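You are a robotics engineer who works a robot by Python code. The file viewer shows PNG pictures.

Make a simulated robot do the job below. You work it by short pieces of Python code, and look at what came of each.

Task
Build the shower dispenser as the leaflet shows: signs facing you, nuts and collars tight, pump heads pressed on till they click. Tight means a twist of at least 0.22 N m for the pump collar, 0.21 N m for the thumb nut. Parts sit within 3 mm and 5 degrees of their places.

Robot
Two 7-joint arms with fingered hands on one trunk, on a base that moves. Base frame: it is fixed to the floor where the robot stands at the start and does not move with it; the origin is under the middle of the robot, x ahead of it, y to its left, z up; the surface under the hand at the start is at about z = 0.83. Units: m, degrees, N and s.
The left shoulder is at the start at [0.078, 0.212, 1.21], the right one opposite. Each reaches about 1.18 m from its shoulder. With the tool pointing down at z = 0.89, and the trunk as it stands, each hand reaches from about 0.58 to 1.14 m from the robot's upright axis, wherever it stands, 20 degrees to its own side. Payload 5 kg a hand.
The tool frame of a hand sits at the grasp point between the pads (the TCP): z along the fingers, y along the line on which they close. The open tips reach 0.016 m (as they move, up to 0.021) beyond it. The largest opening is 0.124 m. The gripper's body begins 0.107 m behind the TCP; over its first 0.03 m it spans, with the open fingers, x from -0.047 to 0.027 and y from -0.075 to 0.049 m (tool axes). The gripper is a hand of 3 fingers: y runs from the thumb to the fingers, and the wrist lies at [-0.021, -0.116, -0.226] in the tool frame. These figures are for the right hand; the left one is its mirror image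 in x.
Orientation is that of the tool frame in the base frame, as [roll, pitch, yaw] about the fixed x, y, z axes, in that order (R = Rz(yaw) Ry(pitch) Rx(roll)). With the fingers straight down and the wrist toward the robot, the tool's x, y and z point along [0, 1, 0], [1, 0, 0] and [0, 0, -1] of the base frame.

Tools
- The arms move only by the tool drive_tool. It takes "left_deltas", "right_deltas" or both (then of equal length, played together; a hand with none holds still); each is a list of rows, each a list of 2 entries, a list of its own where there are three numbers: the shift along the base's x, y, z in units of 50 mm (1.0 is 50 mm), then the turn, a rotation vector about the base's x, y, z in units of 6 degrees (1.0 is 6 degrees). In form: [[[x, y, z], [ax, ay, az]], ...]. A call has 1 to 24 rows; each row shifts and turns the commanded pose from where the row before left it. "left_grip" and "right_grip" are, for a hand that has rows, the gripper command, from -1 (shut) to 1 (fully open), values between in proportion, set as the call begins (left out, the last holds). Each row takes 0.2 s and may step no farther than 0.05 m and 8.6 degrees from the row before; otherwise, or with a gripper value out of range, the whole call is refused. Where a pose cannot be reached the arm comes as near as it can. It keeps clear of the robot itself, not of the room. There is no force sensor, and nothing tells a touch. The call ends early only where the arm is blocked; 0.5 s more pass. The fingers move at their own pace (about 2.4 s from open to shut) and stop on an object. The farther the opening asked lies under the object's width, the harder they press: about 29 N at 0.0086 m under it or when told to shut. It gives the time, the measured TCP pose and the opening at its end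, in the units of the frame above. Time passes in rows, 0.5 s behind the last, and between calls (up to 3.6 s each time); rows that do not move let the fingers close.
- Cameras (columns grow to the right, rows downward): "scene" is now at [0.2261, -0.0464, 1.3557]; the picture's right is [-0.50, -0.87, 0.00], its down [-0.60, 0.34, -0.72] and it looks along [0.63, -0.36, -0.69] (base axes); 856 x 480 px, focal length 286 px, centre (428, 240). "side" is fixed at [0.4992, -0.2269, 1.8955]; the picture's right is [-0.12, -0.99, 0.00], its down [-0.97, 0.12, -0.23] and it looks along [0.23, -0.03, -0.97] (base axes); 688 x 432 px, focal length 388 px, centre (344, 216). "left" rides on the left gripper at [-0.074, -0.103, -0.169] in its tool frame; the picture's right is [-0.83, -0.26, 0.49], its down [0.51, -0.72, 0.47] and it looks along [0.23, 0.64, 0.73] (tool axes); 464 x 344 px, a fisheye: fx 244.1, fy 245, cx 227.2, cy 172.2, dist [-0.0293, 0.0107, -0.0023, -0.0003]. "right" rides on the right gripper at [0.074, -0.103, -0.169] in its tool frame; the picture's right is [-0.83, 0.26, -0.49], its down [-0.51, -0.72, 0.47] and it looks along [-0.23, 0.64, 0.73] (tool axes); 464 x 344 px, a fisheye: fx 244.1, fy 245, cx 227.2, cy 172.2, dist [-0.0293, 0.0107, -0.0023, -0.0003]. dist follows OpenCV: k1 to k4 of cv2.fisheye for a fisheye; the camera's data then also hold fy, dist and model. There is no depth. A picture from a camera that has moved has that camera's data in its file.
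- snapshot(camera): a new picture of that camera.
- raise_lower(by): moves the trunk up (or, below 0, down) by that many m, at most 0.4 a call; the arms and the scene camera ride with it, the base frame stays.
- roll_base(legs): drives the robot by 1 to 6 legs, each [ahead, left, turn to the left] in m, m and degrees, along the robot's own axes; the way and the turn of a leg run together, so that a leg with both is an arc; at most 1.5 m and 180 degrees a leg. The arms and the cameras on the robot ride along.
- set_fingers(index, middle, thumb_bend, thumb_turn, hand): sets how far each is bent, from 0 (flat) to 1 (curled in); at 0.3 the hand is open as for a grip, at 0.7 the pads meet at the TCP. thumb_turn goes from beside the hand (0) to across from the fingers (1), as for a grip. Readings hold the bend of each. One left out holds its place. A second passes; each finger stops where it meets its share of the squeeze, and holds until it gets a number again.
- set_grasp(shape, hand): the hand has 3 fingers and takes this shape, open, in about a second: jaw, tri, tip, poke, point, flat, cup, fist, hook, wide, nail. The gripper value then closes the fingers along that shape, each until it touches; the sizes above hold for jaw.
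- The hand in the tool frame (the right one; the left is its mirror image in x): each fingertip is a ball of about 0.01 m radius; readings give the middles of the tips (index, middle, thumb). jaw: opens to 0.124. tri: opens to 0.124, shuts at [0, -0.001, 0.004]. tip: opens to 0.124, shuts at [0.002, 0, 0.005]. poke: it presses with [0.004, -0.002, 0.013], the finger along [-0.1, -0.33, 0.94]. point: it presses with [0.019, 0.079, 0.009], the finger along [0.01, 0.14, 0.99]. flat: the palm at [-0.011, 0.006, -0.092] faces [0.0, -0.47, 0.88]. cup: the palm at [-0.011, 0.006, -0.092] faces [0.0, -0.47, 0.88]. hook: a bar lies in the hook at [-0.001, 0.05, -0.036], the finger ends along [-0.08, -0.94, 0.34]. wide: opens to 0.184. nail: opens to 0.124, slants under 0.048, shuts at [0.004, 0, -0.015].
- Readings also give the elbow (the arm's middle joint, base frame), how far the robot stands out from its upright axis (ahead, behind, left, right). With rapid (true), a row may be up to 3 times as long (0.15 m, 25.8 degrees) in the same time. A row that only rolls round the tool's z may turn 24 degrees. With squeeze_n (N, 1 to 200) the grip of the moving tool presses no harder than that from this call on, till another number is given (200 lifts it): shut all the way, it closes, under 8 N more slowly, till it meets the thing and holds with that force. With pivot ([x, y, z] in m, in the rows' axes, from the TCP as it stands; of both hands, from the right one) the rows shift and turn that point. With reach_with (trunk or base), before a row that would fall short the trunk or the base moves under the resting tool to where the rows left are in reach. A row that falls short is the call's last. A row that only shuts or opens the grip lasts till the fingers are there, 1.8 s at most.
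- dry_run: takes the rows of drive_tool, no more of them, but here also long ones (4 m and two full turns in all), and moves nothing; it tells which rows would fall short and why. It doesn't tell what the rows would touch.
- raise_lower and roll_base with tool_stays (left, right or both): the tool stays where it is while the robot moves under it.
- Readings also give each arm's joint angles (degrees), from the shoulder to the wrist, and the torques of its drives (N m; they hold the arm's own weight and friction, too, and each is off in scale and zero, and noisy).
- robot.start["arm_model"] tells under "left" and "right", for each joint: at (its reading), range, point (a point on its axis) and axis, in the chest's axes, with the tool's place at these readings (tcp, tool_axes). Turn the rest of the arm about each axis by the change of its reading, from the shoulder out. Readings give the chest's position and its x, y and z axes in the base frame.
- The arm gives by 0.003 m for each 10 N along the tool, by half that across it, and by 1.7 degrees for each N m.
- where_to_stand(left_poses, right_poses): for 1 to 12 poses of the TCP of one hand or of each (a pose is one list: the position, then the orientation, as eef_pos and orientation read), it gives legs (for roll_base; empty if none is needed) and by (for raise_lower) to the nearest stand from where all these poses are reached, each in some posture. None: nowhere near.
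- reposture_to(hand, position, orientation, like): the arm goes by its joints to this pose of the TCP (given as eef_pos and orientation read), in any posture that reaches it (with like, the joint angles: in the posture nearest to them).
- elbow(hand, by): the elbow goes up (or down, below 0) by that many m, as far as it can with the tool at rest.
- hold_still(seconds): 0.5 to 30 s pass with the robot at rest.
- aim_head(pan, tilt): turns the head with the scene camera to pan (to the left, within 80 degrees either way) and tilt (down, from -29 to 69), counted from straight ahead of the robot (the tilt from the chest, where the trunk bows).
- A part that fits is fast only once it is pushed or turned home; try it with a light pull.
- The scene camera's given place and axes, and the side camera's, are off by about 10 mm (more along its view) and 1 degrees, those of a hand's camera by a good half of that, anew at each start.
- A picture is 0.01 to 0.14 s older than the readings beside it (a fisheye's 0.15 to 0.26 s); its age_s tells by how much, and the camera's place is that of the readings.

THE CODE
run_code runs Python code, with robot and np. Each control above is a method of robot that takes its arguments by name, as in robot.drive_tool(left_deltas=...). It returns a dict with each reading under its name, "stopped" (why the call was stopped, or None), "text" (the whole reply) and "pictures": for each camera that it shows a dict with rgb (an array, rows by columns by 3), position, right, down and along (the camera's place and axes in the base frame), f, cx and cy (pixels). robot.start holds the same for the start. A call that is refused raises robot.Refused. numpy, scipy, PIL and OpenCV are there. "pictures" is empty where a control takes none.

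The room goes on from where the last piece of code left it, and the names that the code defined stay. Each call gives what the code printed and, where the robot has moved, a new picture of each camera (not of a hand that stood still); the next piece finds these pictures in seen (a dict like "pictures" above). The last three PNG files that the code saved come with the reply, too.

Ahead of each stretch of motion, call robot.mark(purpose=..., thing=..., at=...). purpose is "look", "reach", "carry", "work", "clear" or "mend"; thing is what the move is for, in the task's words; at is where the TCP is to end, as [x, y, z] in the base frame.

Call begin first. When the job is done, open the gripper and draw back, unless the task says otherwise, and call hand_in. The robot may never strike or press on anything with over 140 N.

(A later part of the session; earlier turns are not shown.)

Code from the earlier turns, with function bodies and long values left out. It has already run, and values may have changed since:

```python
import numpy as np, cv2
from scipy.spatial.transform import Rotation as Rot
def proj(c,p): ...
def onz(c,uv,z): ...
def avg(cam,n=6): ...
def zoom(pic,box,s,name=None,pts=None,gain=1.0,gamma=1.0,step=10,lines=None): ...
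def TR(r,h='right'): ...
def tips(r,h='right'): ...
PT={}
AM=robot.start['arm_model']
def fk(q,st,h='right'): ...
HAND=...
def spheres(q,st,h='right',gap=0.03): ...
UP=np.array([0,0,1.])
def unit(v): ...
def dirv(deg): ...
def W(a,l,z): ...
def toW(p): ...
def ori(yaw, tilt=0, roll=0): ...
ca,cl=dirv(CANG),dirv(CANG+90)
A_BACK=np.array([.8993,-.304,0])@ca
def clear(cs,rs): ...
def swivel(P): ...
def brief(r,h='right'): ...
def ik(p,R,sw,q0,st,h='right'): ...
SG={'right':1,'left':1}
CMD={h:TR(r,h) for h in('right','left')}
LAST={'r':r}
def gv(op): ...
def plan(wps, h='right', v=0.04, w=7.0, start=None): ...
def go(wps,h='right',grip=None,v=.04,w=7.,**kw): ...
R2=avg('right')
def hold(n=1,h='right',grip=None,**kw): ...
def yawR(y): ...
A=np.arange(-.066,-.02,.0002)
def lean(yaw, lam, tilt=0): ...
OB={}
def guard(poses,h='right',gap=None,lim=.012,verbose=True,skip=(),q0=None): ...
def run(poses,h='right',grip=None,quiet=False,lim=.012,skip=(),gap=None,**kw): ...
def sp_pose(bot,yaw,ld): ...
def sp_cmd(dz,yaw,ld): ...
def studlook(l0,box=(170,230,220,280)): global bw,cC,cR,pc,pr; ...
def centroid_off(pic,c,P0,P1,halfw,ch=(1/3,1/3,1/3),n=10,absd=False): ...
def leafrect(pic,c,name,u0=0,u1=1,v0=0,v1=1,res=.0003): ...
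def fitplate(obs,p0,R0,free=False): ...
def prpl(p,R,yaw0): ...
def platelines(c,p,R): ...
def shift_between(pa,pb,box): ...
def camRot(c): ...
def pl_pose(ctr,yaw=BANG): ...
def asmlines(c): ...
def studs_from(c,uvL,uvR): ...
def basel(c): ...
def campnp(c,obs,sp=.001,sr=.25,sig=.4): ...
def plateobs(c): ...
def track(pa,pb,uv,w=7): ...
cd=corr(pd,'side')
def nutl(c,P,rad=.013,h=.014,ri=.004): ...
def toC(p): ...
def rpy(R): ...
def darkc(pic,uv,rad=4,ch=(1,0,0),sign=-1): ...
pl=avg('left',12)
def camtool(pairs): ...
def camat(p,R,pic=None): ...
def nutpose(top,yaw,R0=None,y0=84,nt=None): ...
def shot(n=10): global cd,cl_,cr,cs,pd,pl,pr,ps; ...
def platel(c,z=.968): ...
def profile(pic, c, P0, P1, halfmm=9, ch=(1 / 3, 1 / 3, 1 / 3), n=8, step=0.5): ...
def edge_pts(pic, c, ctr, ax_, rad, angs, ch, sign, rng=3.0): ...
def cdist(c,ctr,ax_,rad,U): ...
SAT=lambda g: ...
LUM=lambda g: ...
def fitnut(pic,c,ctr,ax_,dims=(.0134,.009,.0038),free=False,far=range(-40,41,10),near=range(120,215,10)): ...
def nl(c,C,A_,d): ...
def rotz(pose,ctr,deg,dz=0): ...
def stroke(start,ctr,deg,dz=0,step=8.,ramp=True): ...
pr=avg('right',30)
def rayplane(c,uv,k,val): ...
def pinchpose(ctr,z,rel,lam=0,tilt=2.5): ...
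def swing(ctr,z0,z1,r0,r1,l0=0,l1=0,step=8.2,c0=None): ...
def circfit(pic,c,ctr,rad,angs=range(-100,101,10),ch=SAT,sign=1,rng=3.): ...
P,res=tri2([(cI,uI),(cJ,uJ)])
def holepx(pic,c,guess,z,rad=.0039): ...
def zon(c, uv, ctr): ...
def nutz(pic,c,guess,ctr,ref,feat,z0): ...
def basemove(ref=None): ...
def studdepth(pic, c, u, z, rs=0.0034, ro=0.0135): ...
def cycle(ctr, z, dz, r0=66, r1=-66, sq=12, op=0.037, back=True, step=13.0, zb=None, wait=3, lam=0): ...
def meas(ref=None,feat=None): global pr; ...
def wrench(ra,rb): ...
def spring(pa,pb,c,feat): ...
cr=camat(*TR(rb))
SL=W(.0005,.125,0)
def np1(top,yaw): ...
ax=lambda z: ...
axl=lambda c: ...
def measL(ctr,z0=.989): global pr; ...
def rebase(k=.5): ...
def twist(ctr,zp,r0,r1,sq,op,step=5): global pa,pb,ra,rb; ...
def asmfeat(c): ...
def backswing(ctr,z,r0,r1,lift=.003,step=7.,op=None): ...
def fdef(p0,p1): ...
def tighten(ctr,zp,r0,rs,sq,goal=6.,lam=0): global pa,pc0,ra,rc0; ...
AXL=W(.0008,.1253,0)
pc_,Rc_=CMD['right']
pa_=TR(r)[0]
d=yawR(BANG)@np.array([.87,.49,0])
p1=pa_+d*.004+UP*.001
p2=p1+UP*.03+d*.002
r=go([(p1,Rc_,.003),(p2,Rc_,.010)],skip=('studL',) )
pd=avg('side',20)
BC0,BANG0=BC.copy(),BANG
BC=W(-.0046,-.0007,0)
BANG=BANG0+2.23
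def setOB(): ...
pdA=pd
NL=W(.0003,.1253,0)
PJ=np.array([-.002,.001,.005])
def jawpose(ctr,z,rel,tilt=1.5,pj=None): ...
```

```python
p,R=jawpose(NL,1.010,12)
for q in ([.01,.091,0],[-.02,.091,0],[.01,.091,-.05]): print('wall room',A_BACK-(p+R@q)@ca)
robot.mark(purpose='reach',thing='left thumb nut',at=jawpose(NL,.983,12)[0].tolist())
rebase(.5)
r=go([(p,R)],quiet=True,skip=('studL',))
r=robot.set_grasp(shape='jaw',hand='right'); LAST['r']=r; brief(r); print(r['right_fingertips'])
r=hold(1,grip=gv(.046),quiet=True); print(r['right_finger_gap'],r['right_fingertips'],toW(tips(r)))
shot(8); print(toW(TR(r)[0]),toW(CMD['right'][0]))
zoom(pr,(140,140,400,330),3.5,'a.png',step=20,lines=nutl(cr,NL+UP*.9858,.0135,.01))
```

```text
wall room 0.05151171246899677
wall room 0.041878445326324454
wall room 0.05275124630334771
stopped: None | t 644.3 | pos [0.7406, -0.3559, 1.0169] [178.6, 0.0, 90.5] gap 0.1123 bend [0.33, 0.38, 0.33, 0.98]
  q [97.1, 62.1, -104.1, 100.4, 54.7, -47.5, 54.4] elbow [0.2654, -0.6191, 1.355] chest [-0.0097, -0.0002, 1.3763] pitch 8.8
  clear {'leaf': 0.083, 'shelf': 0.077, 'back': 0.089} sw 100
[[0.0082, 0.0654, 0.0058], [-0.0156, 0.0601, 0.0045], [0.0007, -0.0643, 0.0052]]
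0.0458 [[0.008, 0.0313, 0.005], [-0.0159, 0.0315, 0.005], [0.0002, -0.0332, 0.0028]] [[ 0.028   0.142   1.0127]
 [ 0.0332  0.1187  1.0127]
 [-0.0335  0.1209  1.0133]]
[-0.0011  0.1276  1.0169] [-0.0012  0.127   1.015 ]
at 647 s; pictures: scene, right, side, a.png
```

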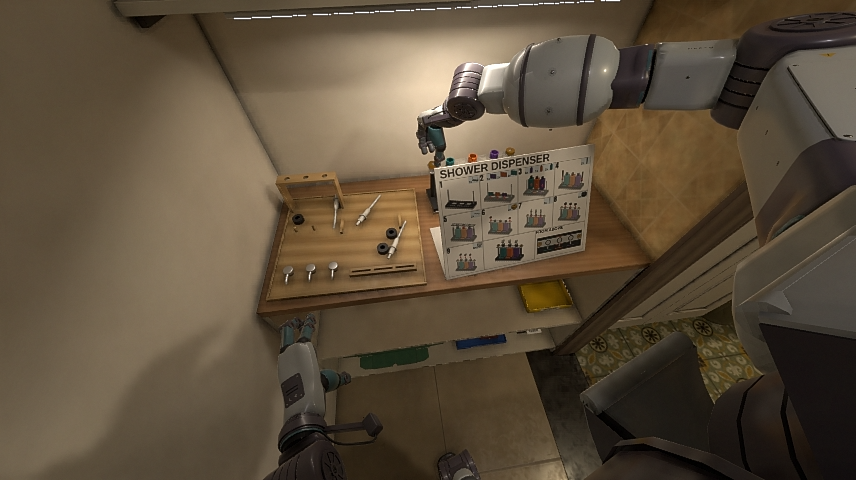

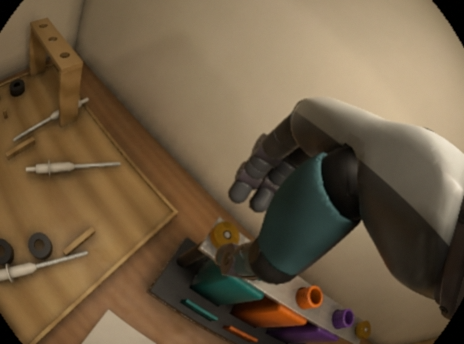

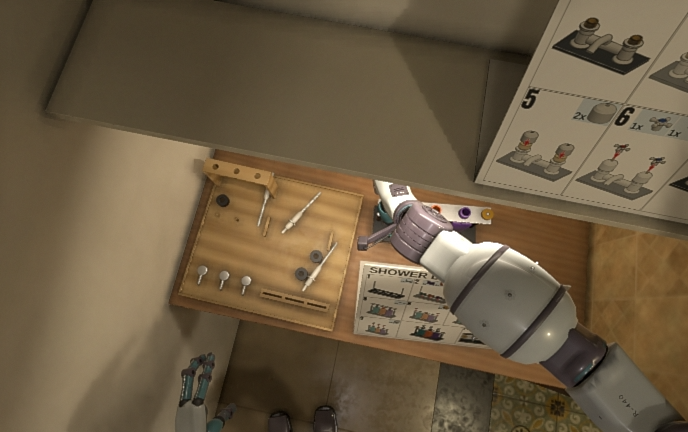

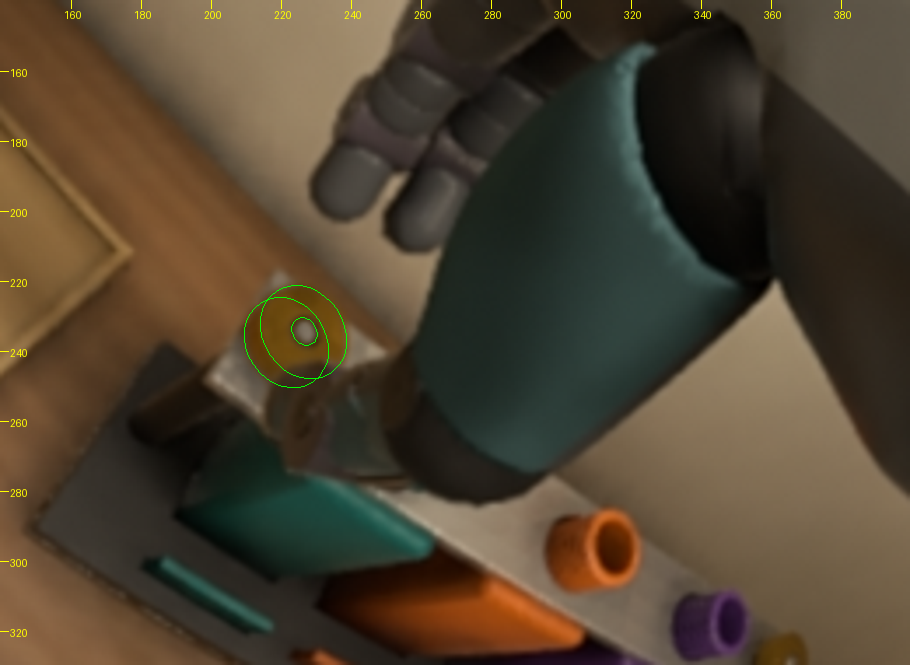

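```python
PJ=np.array([-.0025,.0005,.004])
rebase(.4)
s=jawpose(NL,.9828,12)
r=go([(s[0],s[1],.012)],quiet=True,skip=('studL',)); print(toW(tips(r)),(TR(r)[0]-CMD['right'][0])*1000)
pb0=avg('right',10); rb0=r
rc0=hold(1,grip=-1,squeeze_n=20,quiet=True); print(rc0['right_finger_gap'],rc0['right_fingertips'],toW(tips(rc0)),(TR(rc0)[0]-CMD['right'][0])*1000,rc0['right_joint torques'],rb0['right_joint torques'])
shot(10); pc0=pr
zoom(pr,(170,160,330,300),5,'a.png',step=20,lines=nutl(cr,NL+UP*.9858,.0135,.01)); zoom(pl,(380,30,440,80),12,'c.png')
print([np.round(track(pdA,pd,uv,5)[0]-uv,2).tolist() for uv in ((435.5,209.3),(465.6,211.5),(487,213))])
```

```text
[[ 0.0308  0.1412  0.9827]
 [ 0.0347  0.1191  0.9816]
 [-0.0334  0.1196  0.9819]] [ 0.6377 -0.9546 -0.4855]
0.0169 [[0.009, 0.0147, 0.0048], [-0.015, 0.0172, 0.0055], [0.0009, -0.0216, 0.0027]] [[ 0.0134  0.1401  0.9818]
 [ 0.0208  0.1171  0.9812]
 [-0.0205  0.1246  0.9829]] [ 1.6377  0.2454 -0.5855] [35.59, 3.4, 13.0, -1.87, -0.41, 0.84, 0.15] [34.75, 2.55, 13.45, -0.33, -0.37, 1.12, 0.42]
[[0.03, -0.02], [-0.0, -0.01], [0.01, 0.01]]
at 650 s; pictures: scene, right, side, a.png, c.png
```

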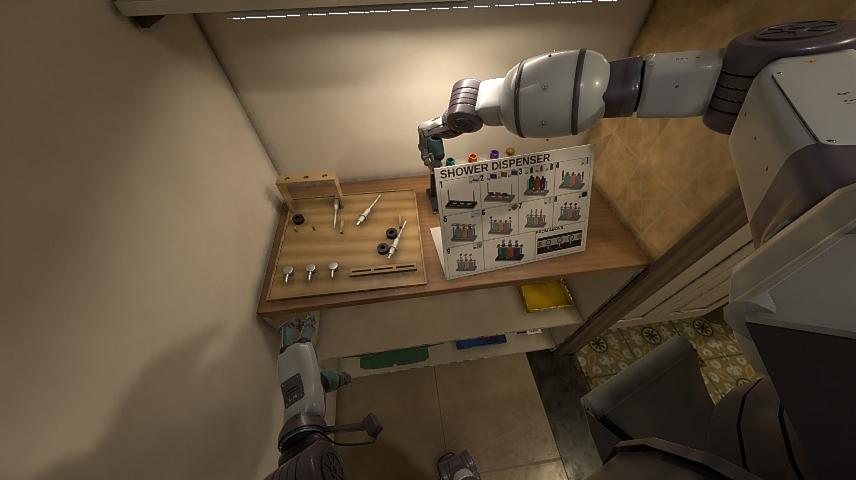

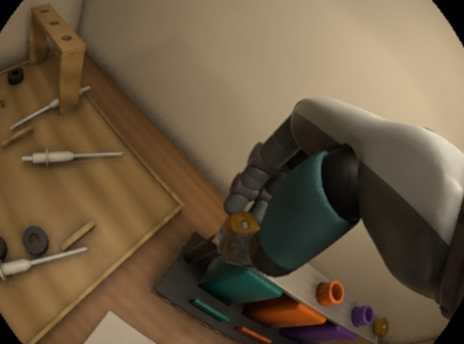

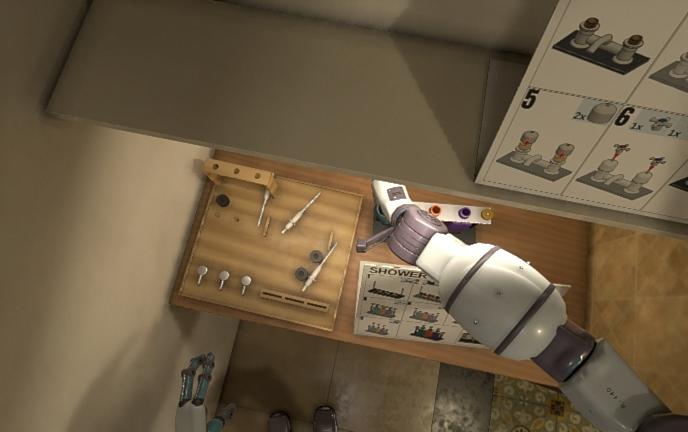

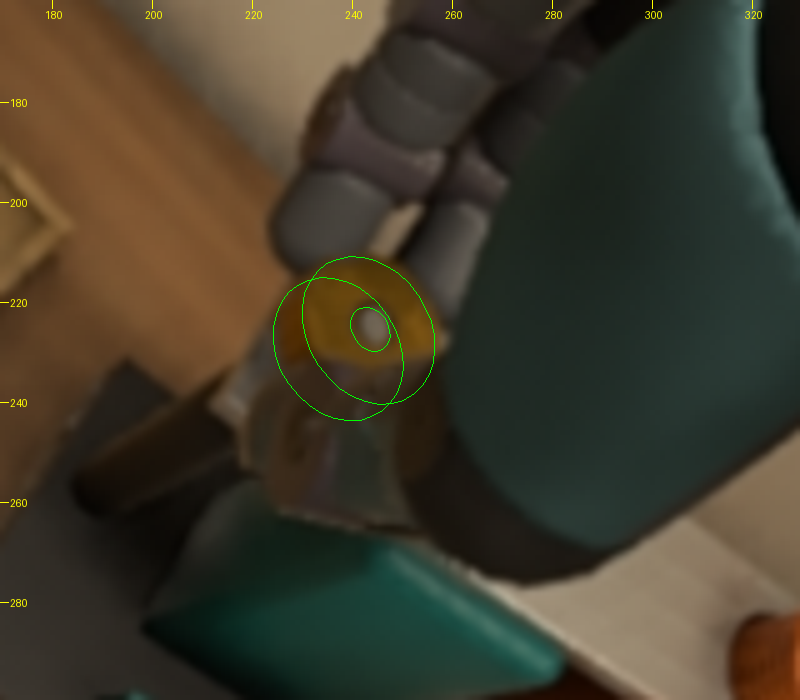

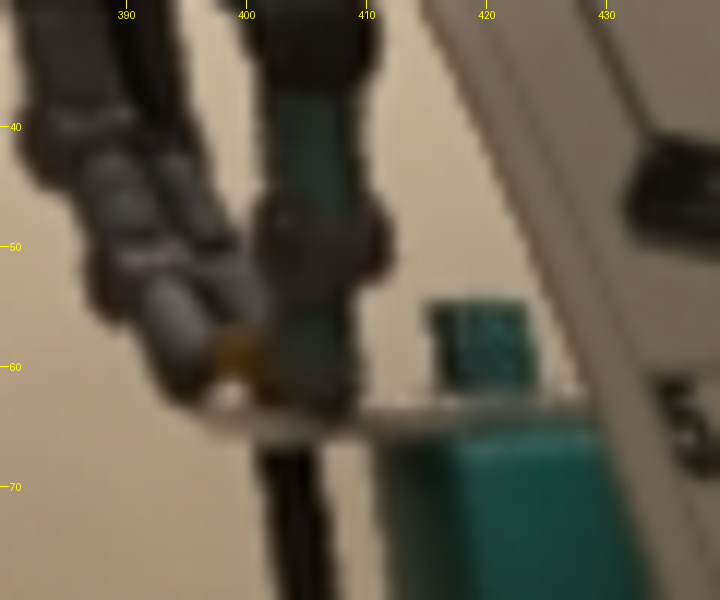

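```python
def jswing(ctr,z0,z1,r0,r1,step=8.2):
    n=int(np.ceil(abs(r1-r0)/step))+1; w=np.ones(n); w[0]=w[-1]=.5; s=np.cumsum(w)/w.sum()
    return [jawpose(ctr,z0+(z1-z0)*k,r0+(r1-r0)*k) for k in s]
def bmove():
    p_=avg('side',8); return [np.round(track(pdA,p_,uv,5)[0]-uv,2).tolist() for uv in ((435.5,209.3),(465.6,211.5),(487,213))]
def rep(r):
    print('gap',r['right_finger_gap'],'tips',(np.array(r['right_fingertips'])*1000).round(1).tolist(),'off',((TR(r)[0]-CMD['right'][0])*1000).round(1),np.degrees(Rot.from_matrix(TR(r)[1]@CMD['right'][1].T).as_rotvec()).round(2),r['right_joint torques'][4:],r['stopped'])
robot.mark(purpose='work',thing='left thumb nut',at=CMD['right'][0].tolist())
rep(rc0)
ra=run(jswing(NL,.9828,.9828,12,0,step=5),quiet=True,skip=('studL',)); rep(ra); print(bmove()); pa=avg('right',10)
zoom(pa,(170,160,330,300),5,'a.png',step=20)
```

```text
gap 0.0169 tips [[9.0, 14.7, 4.8], [-15.0, 17.2, 5.5], [0.9, -21.6, 2.7]] off [ 1.6  0.2 -0.6] [ 0.   -0.1   0.07] [-0.41, 0.84, 0.15] None
gap 0.0166 tips [[9.2, 14.1, 5.2], [-14.9, 17.7, 5.3], [-3.1, -21.3, 3.1]] off [0.7 1.6 0.9] [ 0.37 -0.18  0.17] [-0.75, -0.11, 0.24] None
[[-0.02, -0.02], [0.01, 0.03], [-0.0, 0.04]]
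at 651 s; pictures: scene, right, side, a.png
```

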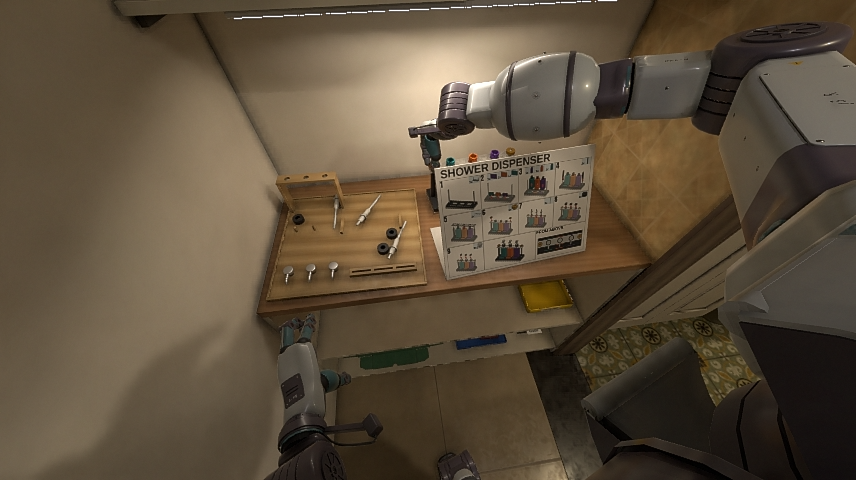

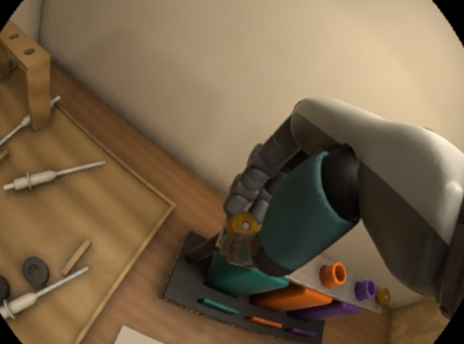

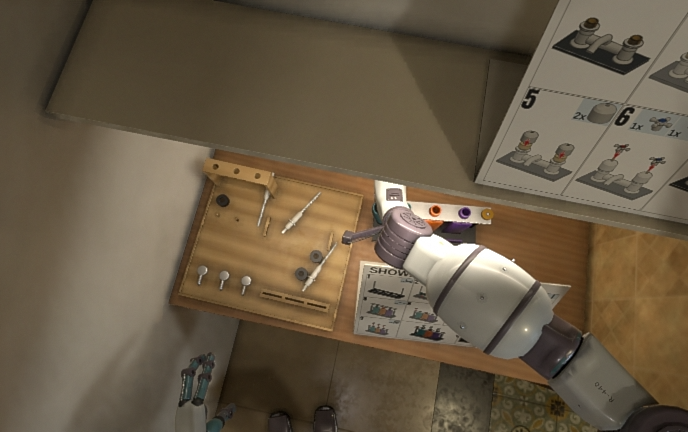

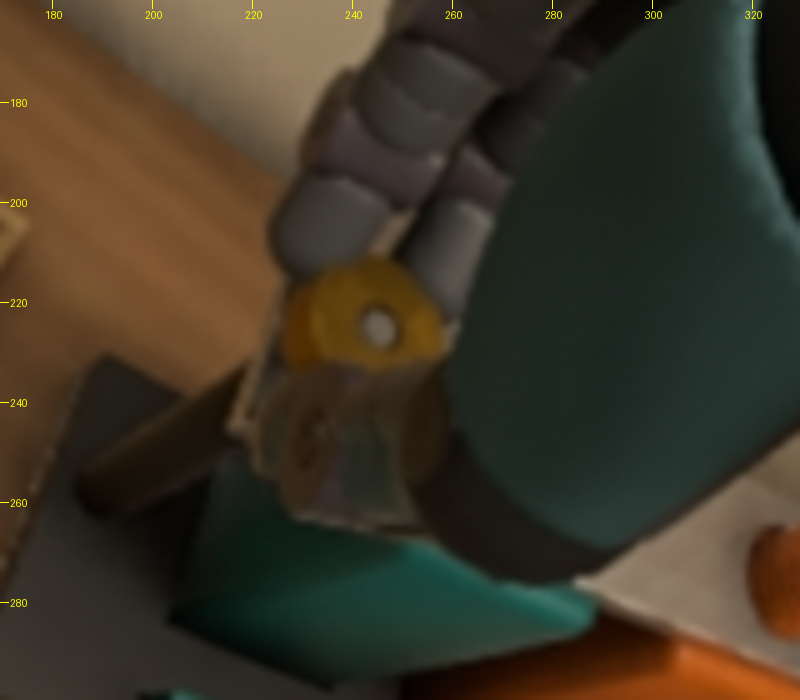

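```python
ra1,pa1=ra,pa
ra=run(jswing(NL,.9828,.9828,0,-11,step=5),quiet=True,skip=('studL',)); rep(ra); print(bmove()); pa=avg('right',10)
zoom(pa,(170,160,330,300),5,'a.png',step=20)
```

```text
gap 0.0165 tips [[9.3, 13.2, 3.5], [-15.7, 18.3, 5.5], [-2.3, -21.0, 3.1]] off [2.  2.9 0.9] [ 0.24 -0.21  0.47] [-0.91, -0.92, 0.05] None
[[-0.02, 0.01], [0.0, -0.01], [-0.01, 0.01]]
at 652 s; pictures: scene, right, side, a.png
```

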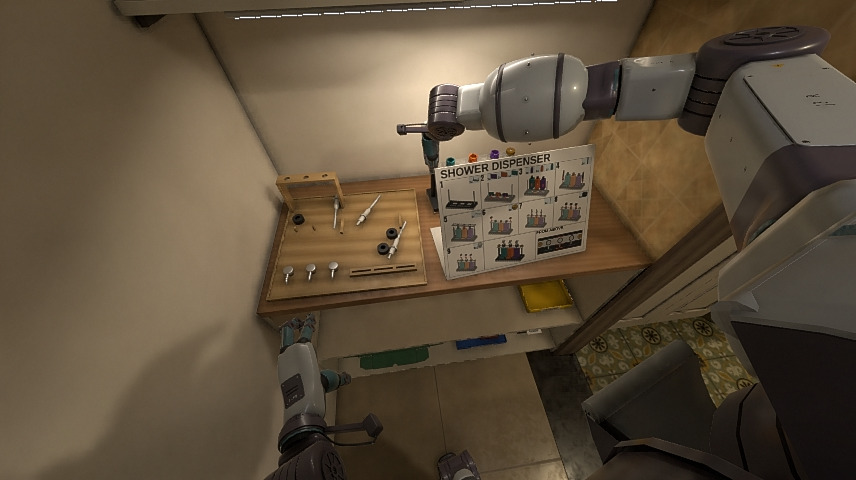

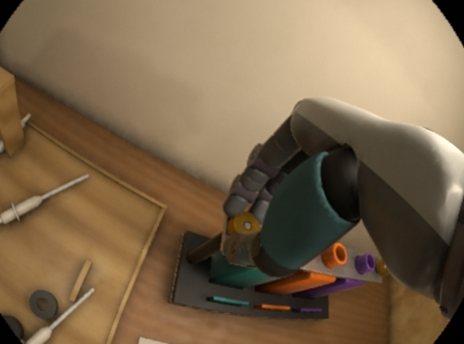

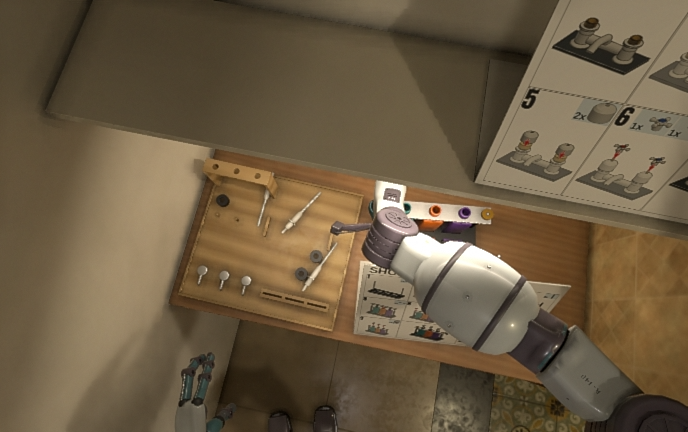

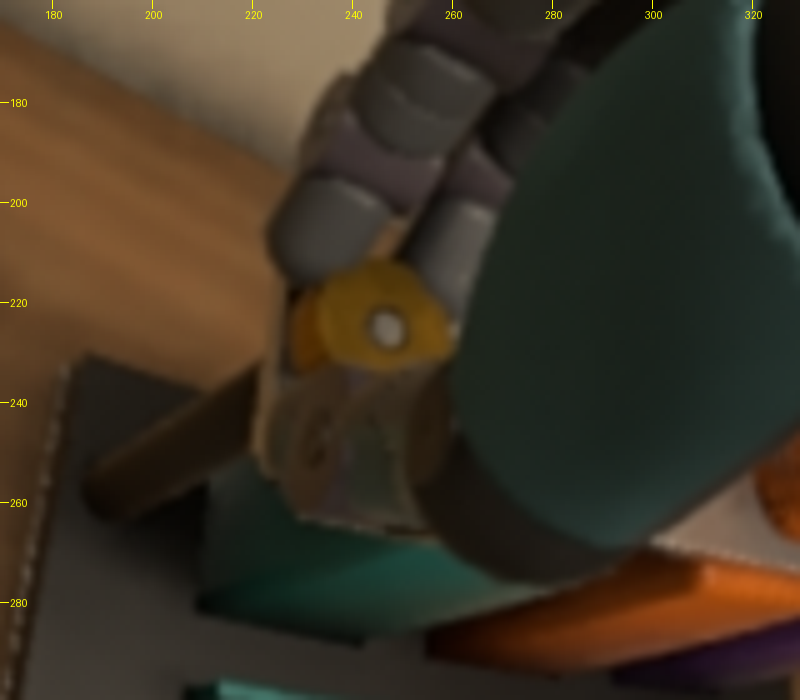

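```python
print(ra['right_joint torques'])
rb=hold(1,grip=gv(.040),quiet=True); rep(rb); pb=avg('right',10); print(rb['right_joint torques']); wrench(ra,rb)
c=camat(*CMD['right']); f=asmfeat(c); print(len(f)); spring(pa,pb,c,f); print(bmove())
```

```text
[35.28, 11.14, 11.98, -3.49, -0.91, -0.92, 0.05]
gap 0.0421 tips [[8.8, 30.3, 4.7], [-14.9, 30.3, 4.6], [0.1, -32.2, 3.4]] off [-0.3  1.2  0. ] [ 0.15 -0.17 -0.03] [-0.66, 0.68, 0.3] None
[36.42, 2.31, 13.04, 0.16, -0.66, 0.68, 0.3]
dtau [-1.14  8.83 -1.06 -3.65 -0.25 -1.6  -0.25] F [-2.5 -6.5  0.2] Mz -0.04 +- 0.10
12
pnp [-0.8 -3.3 -0. ] [-0.25  0.13 -1.61] res [ 0.1  0.1 -0.1 -0.1 -0.3  0.1  0.4 -0.2 -0.1  0.  -0.  -0.1  0.1  0.2  0.1  0.4  0.3 -0.1 -0.5  0.1  0.  -0.2  0.  -0.2]
[[-0.03, -0.01], [0.01, 0.0], [0.0, -0.02]]
at 654 s; pictures: scene, right, side
```

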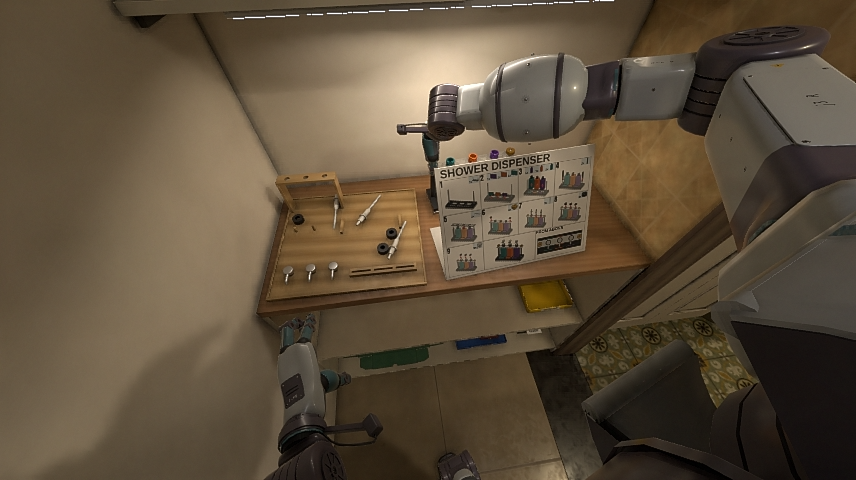

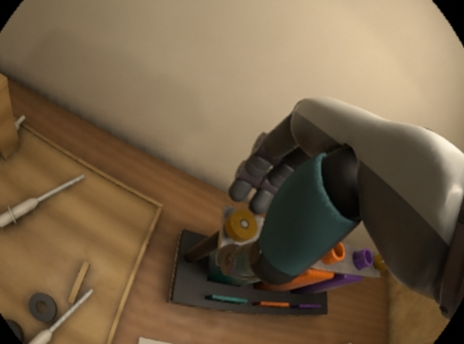

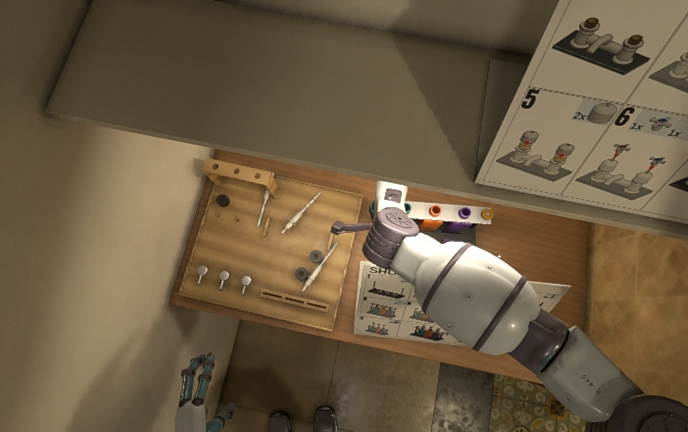

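```python
qa=np.array(ra['right_joint angles']);qb=np.array(rb['right_joint angles']); print('dq',(qa-qb).round(2),qa)
p,R,P,A=fk(qa,ra); print('axes',np.round(A*np.array(SG['right'])[:,None],2)); print('lever',np.round(np.cross(A,p-P)*np.array(SG['right'])[:,None],3))
p2,R2,_,_=fk(qb,rb); print('fk diff',((p-p2)*1000).round(1),np.degrees(Rot.from_matrix(R@R2.T).as_rotvec()).round(2))
print('reading diff',((TR(ra)[0]-TR(rb)[0])*1000).round(1),np.degrees(Rot.from_matrix(TR(ra)[1]@TR(rb)[1].T).as_rotvec()).round(2))
print(ra['chest position'],rb['chest position'],ra['chest axes'],rb['chest axes'])
# true camera pose of each picture against the scene points, relative to the commanded pose
def camrel(pic0,pose0,pic1,pose1):
    c0=camat(*pose0); c1=camat(*pose1); ob=[]
    for uv,z in asmfeat(c0):
        P_=onz(c0,uv,z); g=proj(c1,P_)
        # warp-free tracking around the predicted place
        M=cv2.getAffineTransform(np.float32([uv,np.add(uv,(5,0)),np.add(uv,(0,5))]),np.float32([proj(c1,onz(c0,u,z)) for u in (uv,np.add(uv,(5,0)),np.add(uv,(0,5)))]))
        w0={'rgb':cv2.warpAffine(pic0['rgb'],M,(464,344),flags=cv2.INTER_CUBIC)}
        if not(22<g[0]<440 and 22<g[1]<322): continue
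        u2,sc=track(w0,pic1,g,8)
        if sc>.9: ob.append((P_,u2))
    return campnp(c1,ob,sp=.01,sr=2,sig=.15)
print('closed'); _=camrel(pb0,jawpose(NL,.9828,12),pc0,jawpose(NL,.9828,12))
print('step1'); _=camrel(pb0,jawpose(NL,.9828,12),pa1,jawpose(NL,.9828,0))
print('step2'); _=camrel(pb0,jawpose(NL,.9828,12),pa,jawpose(NL,.9828,-11))
print('free'); _=camrel(pb0,jawpose(NL,.9828,12),pb,jawpose(NL,.9828,-11))
```

```text
dq [ 0.   0.   0.   0.1 -0.1  0.5 -0.2] [  93.7   57.9 -102.9  101.    43.6  -62.3   82.2]
Traceback (most recent call last):
  File "code237", line 2, in <module>
    p,R,P,A=fk(qa,ra); print('axes',np.round(A*np.array(SG['right'])[:,None],2)); print('lever',np.round(np.cross(A,p-P)*np.array(SG['right'])[:,None],3))
                                               ~~~~~~~~~~~~~~~~~~~~~^^^^^^^^
IndexError: too many indices for array: array is 0-dimensional, but 1 were indexed
at 654 s; pictures: none, as the robot has not moved
```

```python
p,R,P,A=fk(qa,ra); print(SG); print('axes',np.round(A*SG['right'],2)); print('lever',np.round(np.cross(A,p-P)*SG['right'],3))
p2,R2,_,_=fk(qb,rb); print('fk diff',((p-p2)*1000).round(1),np.degrees(Rot.from_matrix(R@R2.T).as_rotvec()).round(2))
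print('reading diff',((TR(ra)[0]-TR(rb)[0])*1000).round(1),np.degrees(Rot.from_matrix(TR(ra)[1]@TR(rb)[1].T).as_rotvec()).round(2))
print(ra['chest position'],rb['chest position'],ra['chest axes'],rb['chest axes'])
def camrel(pic0,pose0,pic1,pose1):
    c0=camat(*pose0); c1=camat(*pose1); ob=[]
    for uv,z in asmfeat(c0):
        P_=onz(c0,uv,z); g=proj(c1,P_)
        M=cv2.getAffineTransform(np.float32([uv,np.add(uv,(5,0)),np.add(uv,(0,5))]),np.float32([proj(c1,onz(c0,u,z)) for u in (uv,np.add(uv,(5,0)),np.add(uv,(0,5)))]))
        w0={'rgb':cv2.warpAffine(pic0['rgb'],M,(464,344),flags=cv2.INTER_CUBIC)}
        if not(22<g[0]<440 and 22<g[1]<322): continue
        u2,sc=track(w0,pic1,g,8)
        if sc>.9: ob.append((P_,u2))
    return campnp(c1,ob,sp=.01,sr=2,sig=.15)
print('closed'); _=camrel(pb0,jawpose(NL,.9828,12),pc0,jawpose(NL,.9828,12))
print('step1'); _=camrel(pb0,jawpose(NL,.9828,12),pa1,jawpose(NL,.9828,0))
print('step2'); _=camrel(pb0,jawpose(NL,.9828,12),pa,jawpose(NL,.9828,-11))
print('free'); _=camrel(pb0,jawpose(NL,.9828,12),pb,jawpose(NL,.9828,-11))
```

```text
{'right': 1, 'left': 1}
axes [[ 0.   -1.    0.  ]
 [-0.09 -0.   -1.  ]
 [ 0.53 -0.85 -0.05]
 [ 0.28  0.12  0.95]
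 [ 0.69  0.67 -0.28]
 [ 0.66 -0.42  0.62]
 [ 0.58 -0.23 -0.78]]
lever [[ 0.385  0.001  0.731]
 [-0.141 -0.763  0.013]
 [ 0.319  0.168  0.544]
 [-0.275  0.525  0.014]
 [-0.156  0.118 -0.099]
 [ 0.109  0.223  0.034]
 [ 0.032  0.034  0.014]]
fk diff [1.5 3.2 0.3] [ 0.14 -0.18  0.6 ]
reading diff [2.3 1.7 0.9] [ 0.09 -0.04  0.5 ]
[-0.0077, 0.0006, 1.3747] [-0.0087, -0.0001, 1.3746] [[0.9878, 0.0001, -0.1556], [-0.0002, 1.0, -0.0006], [0.1556, 0.0006, 0.9878]] [[0.9879, 0.0, -0.155], [0.0, 1.0, 0.0], [0.155, 0.0, 0.9879]]
closed
pnp [ 0.3  0.7 -1.5] [0.09 0.1  0.03] res [ 0.2  0.2  0.   0.  -0.1 -0.1 -0.2  0.   0.1  0.2 -0.3 -0.2  0.3 -0.1  0.   0.1 -0.1 -0.2]
step1
pnp [-0.1  0.7 -1.2] [0.57 0.29 1.54] res [ 0.  -0.1 -0.3  0.   0.6  0.  -0.1  0.2 -0.4 -0.   0.   0.1  0.1 -0.2]
step2
pnp [ 2.1  0.3 -1.1] [1.24 0.74 1.75] res [ 0.6  0.1 -0.3  0.2 -0.4 -0.  -0.1 -0.   0.2 -0.2]
free
pnp [ 1.3 -2.7 -0.7] [0.77 0.86 0.05] res [ 0.7  0.3 -0.2  0.1 -0.7  0.  -0.  -0.3  0.2 -0.2]
at 654 s; pictures: none, as the robot has not moved
```

```python
print(HAND)
print([j['range'] for j in robot.start['arm_model']['right']['joints']] if 'joints' in robot.start['arm_model']['right'] else robot.start['arm_model']['right'].keys())
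print({k:np.round(v,4).tolist() for k,v in PT.items() if 'pump' in k or 'col' in k or 'head' in k})
def pumpl(c,top,tip):
    ax=unit(tip-top); e1=unit(np.cross(ax,np.array(c['position'])-top)); prof=[(0,.0035),(.018,.0035),(.018,.007),(.040,.007),(.040,.013),(.042,.013),(.042,.007),(.074,.007),(.080,.0025),(.157,.0025)]
    return [proj(c,np.array([top+ax*s+e1*r_ for s,r_ in prof]+[top+ax*s-e1*r_ for s,r_ in prof[::-1]]+[top+e1*.0035]))]
c0=camat(*TR(rb0),pb0)
L_=sum([pumpl(c0,PT['pump%d top'%i],PT['pump%d tip'%i]) for i in (1,2,3)],[])
zoom(pb0,(0,70,140,300),5,'a.png',step=20,lines=L_,gain=1.3)
zoom(pd,(200,150,370,310),6,'b.png',step=20,lines=sum([pumpl(cd,PT['pump%d top'%i],PT['pump%d tip'%i]) for i in (1,2,3)],[]))
```

```text
[((-0.018, -0.083, -0.182), 0.036), ((-0.015, -0.055, -0.15), 0.036), ((-0.01, -0.03, -0.128), 0.033), ((-0.008, 0, -0.107), 0.03), ((-0.004, 0.022, -0.092), 0.026), ((0.074, -0.112, -0.18), 0.02), ((0.04, -0.098, -0.185), 0.012), ((0, -0.035, -0.09), 0.022), ((0, -0.045, -0.06), 0.018)]
dict_keys(['at', 'range', 'point', 'axis', 'slides', 'tcp', 'tool_axes'])
{'colA': [0.8451, 0.0633, 0.8548], 'colB': [0.6587, -0.1776, 0.8551], 'colC': [0.6169, -0.1341, 0.8547], 'head1': [0.6567, 0.1231, 0.8593], 'head2': [0.6361, 0.0666, 0.8595], 'head3': [0.6155, 0.0102, 0.8594], 'pump1 tip': [0.7625, -0.0268, 0.8408], 'pump1 top': [0.9098, -0.0816, 0.853], 'pump2 tip': [0.6876, -0.238, 0.845], 'pump2 top': [0.5721, -0.134, 0.855], 'pump3 tip': [0.838, -0.2076, 0.8416], 'pump3 top': [0.732, -0.0914, 0.8555]}
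at 654 s; pictures: a.png, b.png
```

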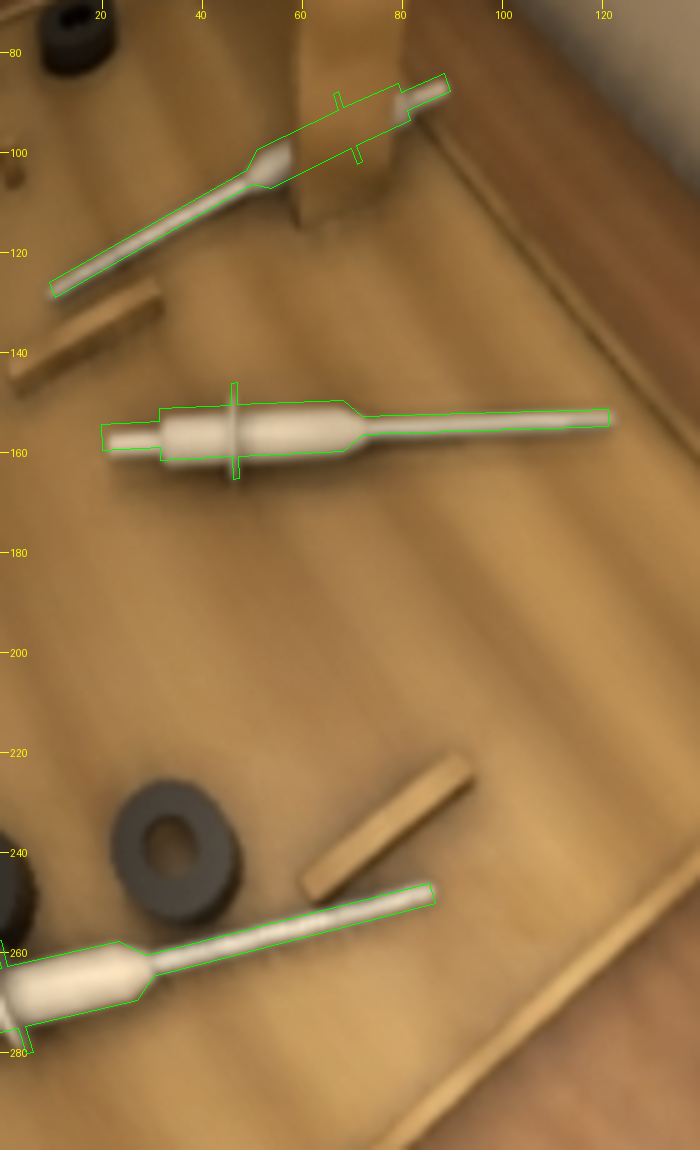

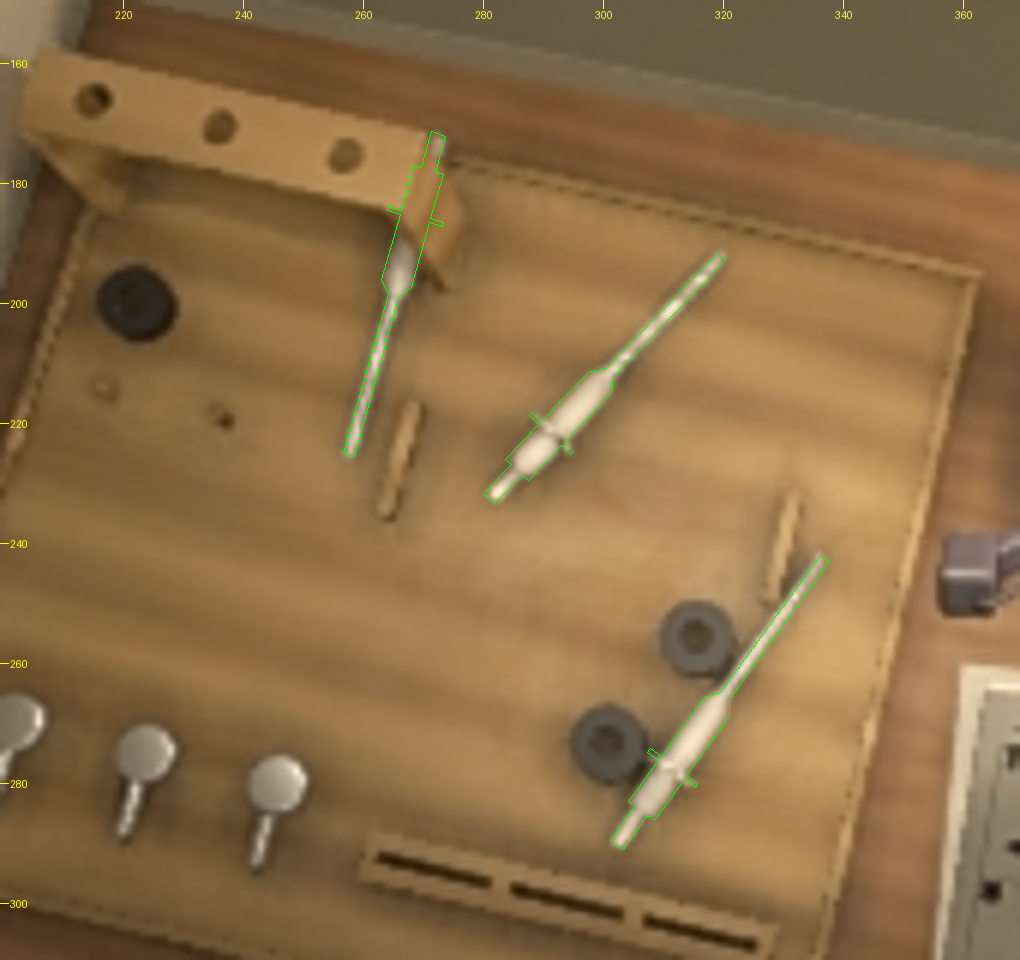

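```python
print(AM['right']['range'])
PCp=np.array([.0008,-.0008,.0045])
def pumppick(top,tip,s=.027,lam=42,tilt=4.,dz=0):
    ax=unit(tip-top); psi=np.degrees(np.arctan2(-ax[1],-ax[0]))-90
    R=lean(psi,lam,tilt); return top+ax*s+UP*dz-R@PCp,R
def inspose(l,z,Rpick,ax,psi,a=-.0015):
    # keeps the pump's axis (as picked) upright; psi is the heading of the tool's y
    at=Rpick.T@ax; y=np.array([0,1.,0]); y=unit(y-at*(y@at)); Mt=np.array([np.cross(y,at),y,at]).T
    R=ori(psi)@Mt.T; return W(a,l,z)-R@PCp,R
def trace(poses,sw=None,q0=None,every=3):
    st=LAST['r']; q=np.array(st['right_joint angles'],float) if q0 is None else np.array(q0,float)
    for i,(p,R) in enumerate(poses):
        q,e,_=ik(p,R,sw,q,st)
        if i%every==0 or i==len(poses)-1:
            cs_,rs_=spheres(q,st); d=clear(cs_,rs_); print(i,p.round(3),np.round(q).astype(int),'e%.0f'%e,'sw%.0f'%swivel(fk(q,st)[2]),{k:round(float(v),3) for k,v in d.items() if v<.05})
    return q
T3,E3=PT['pump3 top'],PT['pump3 tip']; ax3=unit(E3-T3)
for lam in (42,):
    pk=pumppick(T3,E3,lam=lam); print(pk[0],rpy(pk[1]))
    p0,R0=CMD['right']
    P1=plan([(p0+UP*.05,R0),(pk[0]+UP*.12+[-.01,-.02,0],pk[1]),(pk[0],pk[1])])
    q=trace(P1)
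    for psi in (10,-12,-35):
        print('psi',psi)
        ins=inspose(.072,1.128,pk[1],ax3,psi); ins2=inspose(.072,1.004,pk[1],ax3,psi)
        trace(plan([(pk[0]+UP*.1,pk[1]),(ins[0]+[0,.1,0],ins[1]),ins,ins2],start=pk),q0=q)
```

```text
[[-66.0, 170.0], [-23.0, 147.0], [-147.0, 147.0], [2.0, 144.0], [-164.0, 164.0], [-115.0, 115.0], [-172.0, 172.0]]
[ 0.7489 -0.1092  0.8571] [174.62453494019104, 41.874454678983255, 128.76415355359364]
0 [ 0.742 -0.356  1.   ] [  95   58 -103  101   45  -64   82] e0 sw99 {}
3 [ 0.741 -0.316  1.026] [  97   56 -104  105   41  -66   75] e0 sw99 {}
6 [ 0.741 -0.254  1.01 ] [  97   51 -108  108   31  -65   68] e0 sw101 {}
9 [ 0.74  -0.192  0.994] [  97   45 -112  109   22  -64   60] e0 sw104 {}
12 [ 0.74  -0.133  0.971] [  97   39 -117  109   15  -61   51] e0 sw107 {}
15 [ 0.748 -0.111  0.87 ] [  89   33 -118   99    7  -58   56] e0 sw108 {'leaf': 0.026}
16 [ 0.749 -0.109  0.857] [  88   32 -118   98    6  -58   56] e0 sw108 {'leaf': 0.022, 'top': 0.047}
psi 10
0 [ 0.749 -0.109  0.87 ] [  89   33 -118   99    7  -59   56] e0 sw108 {'leaf': 0.026}
3 [ 0.748 -0.119  0.965] [  97   38 -116  106   17  -58   52] e0 sw107 {}
6 [ 0.744 -0.166  1.005] [ 100   48 -112  107   34  -44   52] e0 sw105 {}
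9 [ 0.74  -0.213  1.045] [ 106   55 -114  104   60  -31   43] e0 sw105 {}
12 [ 0.735 -0.26   1.085] [ 107   61 -113   98  100  -27   19] e0 sw104 {'shelf': 0.045}
15 [ 0.731 -0.308  1.124] [ 100   66 -103   91  129  -34    3] e0 sw99 {'shelf': 0.031}
18 [ 0.73  -0.405  1.123] [ 96  69 -98  81 140 -44  -9] e0 sw98 {'shelf': 0.029}
21 [ 0.73  -0.414  1.02 ] [ 86  66 -96  76 147 -40 -21] e0 sw102 {'back': 0.05}
22 [ 0.73  -0.414  1.007] [ 84  66 -96  75 148 -40 -22] e0 sw103 {'leaf': 0.044, 'back': 0.05}
psi -12
0 [ 0.749 -0.109  0.871] [  89   33 -118   99    7  -59   56] e0 sw108 {'leaf': 0.026}
3 [ 0.748 -0.119  0.965] [  96   38 -115  106   16  -59   53] e0 sw106 {}
6 [ 0.744 -0.162  1.002] [  97   47 -110  109   25  -51   59] e0 sw103 {}
9 [ 0.74  -0.206  1.039] [  98   56 -106  109   37  -42   64] e0 sw100 {}
12 [ 0.735 -0.249  1.076] [  99   63 -104  107   53  -33   66] e0 sw99 {}
15 [ 0.731 -0.293  1.113] [ 100   69 -104  105   72  -27   65] e0 sw98 {}
18 [ 0.729 -0.373  1.131] [ 100   75 -102   99   98  -25   45] e0 sw98 {'shelf': 0.045}
21 [ 0.729 -0.414  1.055] [  92   74 -101   93  113  -20   26] e0 sw102 {}
23 [ 0.729 -0.414  1.007] [  86   72 -100   91  118  -16   19] e0 sw104 {'leaf': 0.026}
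psi -35
0 [ 0.749 -0.109  0.871] [  89   33 -118   99    7  -59   56] e0 sw108 {'leaf': 0.027}
3 [ 0.748 -0.119  0.965] [  96   37 -115  107   15  -60   54] e0 sw106 {}
6 [ 0.744 -0.159  0.999] [  95   46 -109  110   18  -57   65] e0 sw101 {}
9 [ 0.74  -0.199  1.033] [  93   54 -103  112   23  -54   77] e0 sw98 {}
12 [ 0.735 -0.239  1.067] [ 91  61 -97 113  28 -50  90] e0 sw95 {}
15 [ 0.731 -0.279  1.101] [ 90  67 -93 114  34 -47 103] e0 sw94 {}
18 [ 0.728 -0.33   1.13 ] [ 89  73 -90 114  41 -42 112] e0 sw93 {}
21 [ 0.728 -0.414  1.097] [ 87  78 -92 107  46 -32 105] e0 sw97 {}
24 [ 0.728 -0.414  1.007] [ 79  75 -92 103  31 -26 116] e0 sw101 {'leaf': 0.008}
at 654 s; pictures: none, as the robot has not moved
```

```python
q0=np.array([88,32,-118,98,6,-58,56.])
def at(pose,sw,q0):
    q,e,es=ik(pose[0],pose[1],sw,q0,LAST['r']); d=clear(*spheres(q,LAST['r'])); return '%s e%.0f %s'%(np.round(q).astype(int),e,{k:round(float(v),3) for k,v in d.items() if v<.05})
for lam in (30,42,52):
    pk=pumppick(T3,E3,lam=lam)
    for sw in (90,100,110,120): print('pick',lam,sw,at(pk,sw,q0))
    for psi in (-5,5,15):
      for z in (1.128,1.012):
        print('   ins',psi,z,[at(inspose(l,z,pk[1],ax3,psi),100,[96,69,-98,81,130,-44,9]) for l in (.072,-.072)])
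```

```text
pick 30 90 [ 74  39 -95  97  16 -50  37] e0 {'leaf': 0.002}
pick 30 100 [  83   37 -107   97   16  -48   47] e0 {'leaf': 0.004}
pick 30 110 [  91   34 -119   97   15  -46   58] e0 {'leaf': 0.009}
pick 30 120 [  98   30 -130   97   14  -44   68] e0 {'leaf': 0.02}
   ins -5 1.128 ['[  94   75 -100   88  150  -30   -4] e0 {}', "[ 88  78 -93  74 157 -45 -16] e0 {'back': 0.045, 'right': 0.037}"]
   ins -5 1.012 ["[ 72  70 -84  81 155 -28 -17] e0 {'leaf': 0.012}", "[ 64  73 -74  67 159 -45 -25] e0 {'leaf': 0.021, 'back': 0.045}"]
   ins 5 1.128 ["[ 94  71 -99  79 156 -42 -14] e0 {'back': 0.049}", "[ 89  73 -94  64 159 -59 -22] e0 {'back': 0.032}"]
   ins 5 1.012 ["[ 75  66 -86  73 158 -42 -24] e0 {'leaf': 0.013, 'back': 0.049}", "[ 70  68 -80  57 160 -59 -31] e0 {'leaf': 0.023, 'back': 0.032}"]
   ins 15 1.128 ["[ 93  66 -98  70 159 -55 -21] e0 {'shelf': 0.036, 'back': 0.039}", "[ 90  67 -94  53 160 -72 -28] e0 {'shelf': 0.038, 'back': 0.022}"]
   ins 15 1.012 ["[ 77  61 -88  64 159 -55 -30] e0 {'leaf': 0.016, 'back': 0.039}", "[ 75  61 -84  44 159 -73 -36] e0 {'leaf': 0.019, 'back': 0.022}"]
pick 42 90 [ 73  36 -97  98   3 -59  40] e0 {'leaf': 0.014, 'top': 0.047}
pick 42 100 [  81   34 -109   98    5  -59   49] e0 {'leaf': 0.017, 'top': 0.047}
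pick 42 110 [  89   31 -121   98    6  -58   58] e0 {'leaf': 0.023, 'top': 0.047}
pick 42 120 [  96   27 -131   98    7  -57   68] e0 {'leaf': 0.033, 'top': 0.047}
   ins -5 1.128 ["[ 104   74 -107   91  126  -29   13] e0 {'shelf': 0.032}", "[ 102   79 -105   79  141  -41   -7] e0 {'shelf': 0.03, 'back': 0.048, 'right': 0.042}"]
   ins -5 1.012 ["[ 79  71 -90  86 128 -25   4] e0 {'leaf': 0.045}", "[ 70  75 -79  74 143 -38 -16] e0 {'leaf': 0.045, 'back': 0.048}"]
   ins 5 1.128 ["[ 102   71 -105   84  139  -39   -5] e0 {'shelf': 0.03}", "[  99   75 -102   71  148  -52  -19] e0 {'shelf': 0.029, 'back': 0.037}"]
   ins 5 1.012 ["[ 81  68 -91  79 141 -35 -14] e0 {'leaf': 0.048}", "[ 75  71 -84  65 148 -50 -27] e0 {'back': 0.037}"]
   ins 15 1.128 ["[ 100   67 -103   77  146  -49  -17] e0 {'shelf': 0.011, 'back': 0.046}", "[  97   70 -100   62  151  -64  -28] e0 {'shelf': 0.012, 'back': 0.029}"]
   ins 15 1.012 ["[ 82  64 -92  71 146 -47 -25] e0 {'back': 0.046}", "[ 78  66 -86  56 150 -62 -35] e0 {'back': 0.029}"]
pick 52 90 [  71   34 -100   97   -6  -66   40] e0 {'leaf': 0.023, 'top': 0.039}
pick 52 100 [  80   32 -111   97   -3  -67   49] e0 {'leaf': 0.028, 'top': 0.039}
pick 52 110 [  87   28 -122   97    0  -67   57] e0 {'leaf': 0.035, 'top': 0.039}
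pick 52 120 [  94   24 -131   97    3  -67   66] e0 {'leaf': 0.045, 'top': 0.039}
   ins -5 1.128 ["[ 110   73 -111   94  107  -32   27] e0 {'shelf': 0.009}", "[ 112   79 -114   83  126  -39    2] e0 {'shelf': 0.004}"]
   ins -5 1.012 ['[ 86  71 -95  90 104 -26  23] e0 {}', '[ 78  77 -86  79 126 -35  -5] e0 {}']
   ins 5 1.128 ["[ 108   71 -109   88  123  -38    6] e0 {'shelf': 0.005}", "[ 107   76 -109   76  136  -48  -14] e0 {'shelf': 0.003, 'back': 0.043}"]
   ins 5 1.012 ['[ 86  69 -95  84 122 -33  -1] e0 {}', "[ 80  73 -87  72 136 -44 -21] e0 {'back': 0.043}"]
   ins 15 1.128 ["[ 105   68 -107   82  134  -46  -10] e0 {'shelf': 0.001}", "[ 104   72 -106   69  142  -57  -25] e0 {'shelf': 0.002, 'back': 0.036}"]
   ins 15 1.012 ['[ 87  66 -95  78 133 -41 -18] e0 {}', "[ 82  69 -89  64 141 -54 -32] e0 {'back': 0.036}"]
at 654 s; pictures: none, as the robot has not moved
```

```python
pk=pumppick(T3,E3,lam=44); p0,R0=CMD['right']
robot.mark(purpose='reach',thing='pump',at=pk[0].tolist())
hov=(pk[0]+UP*.055,pk[1])
Rm=Rot.from_matrix([R0,pk[1]]); from scipy.spatial.transform import Slerp
mid=lambda Ra,Rb,k: Slerp([0,1],Rot.from_matrix([Ra,Rb]))(k).as_matrix()
r=go([(p0+UP*.045,R0,.02),(np.array([.745,-.16,1.0]),mid(R0,pk[1],.85),.04,7.5),(hov[0],hov[1],.03)],skip=('studL',))
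r=robot.set_grasp(shape='tip',hand='right'); LAST['r']=r; print(r['right_fingertips'])
shot(8)
zoom(pr,(130,120,400,340),3.5,'a.png',step=20,lines=pumpl(cr,T3,E3))
```

```text
guard n 16 q [92, 33, -118, 103, 9, -61, 54] err 0.0 {'leaf': (0.038, 15)}
stopped: None | t 657.6 | pos [0.7486, -0.1088, 0.913] [174.2, 43.7, 128.2] gap 0.0425 bend [0.57, 0.57, 0.56, 1.0]
  q [92.1, 33.1, -118.4, 102.5, 8.8, -61.5, 54.2] elbow [0.4239, -0.4456, 1.3068] chest [-0.0093, 0.0003, 1.3757] pitch 8.7
  clear {'leaf': 0.046} sw 108
  off cmd mm [-0.2  0.3  1. ] deg [ 0.24 -0.04 -0.13]
[[0.0011, 0.0656, 0.0042], [-0.0126, -0.0044, -0.053], [-0.0004, -0.0712, 0.0031]]
at 677 s; pictures: scene, right, side, a.png
```

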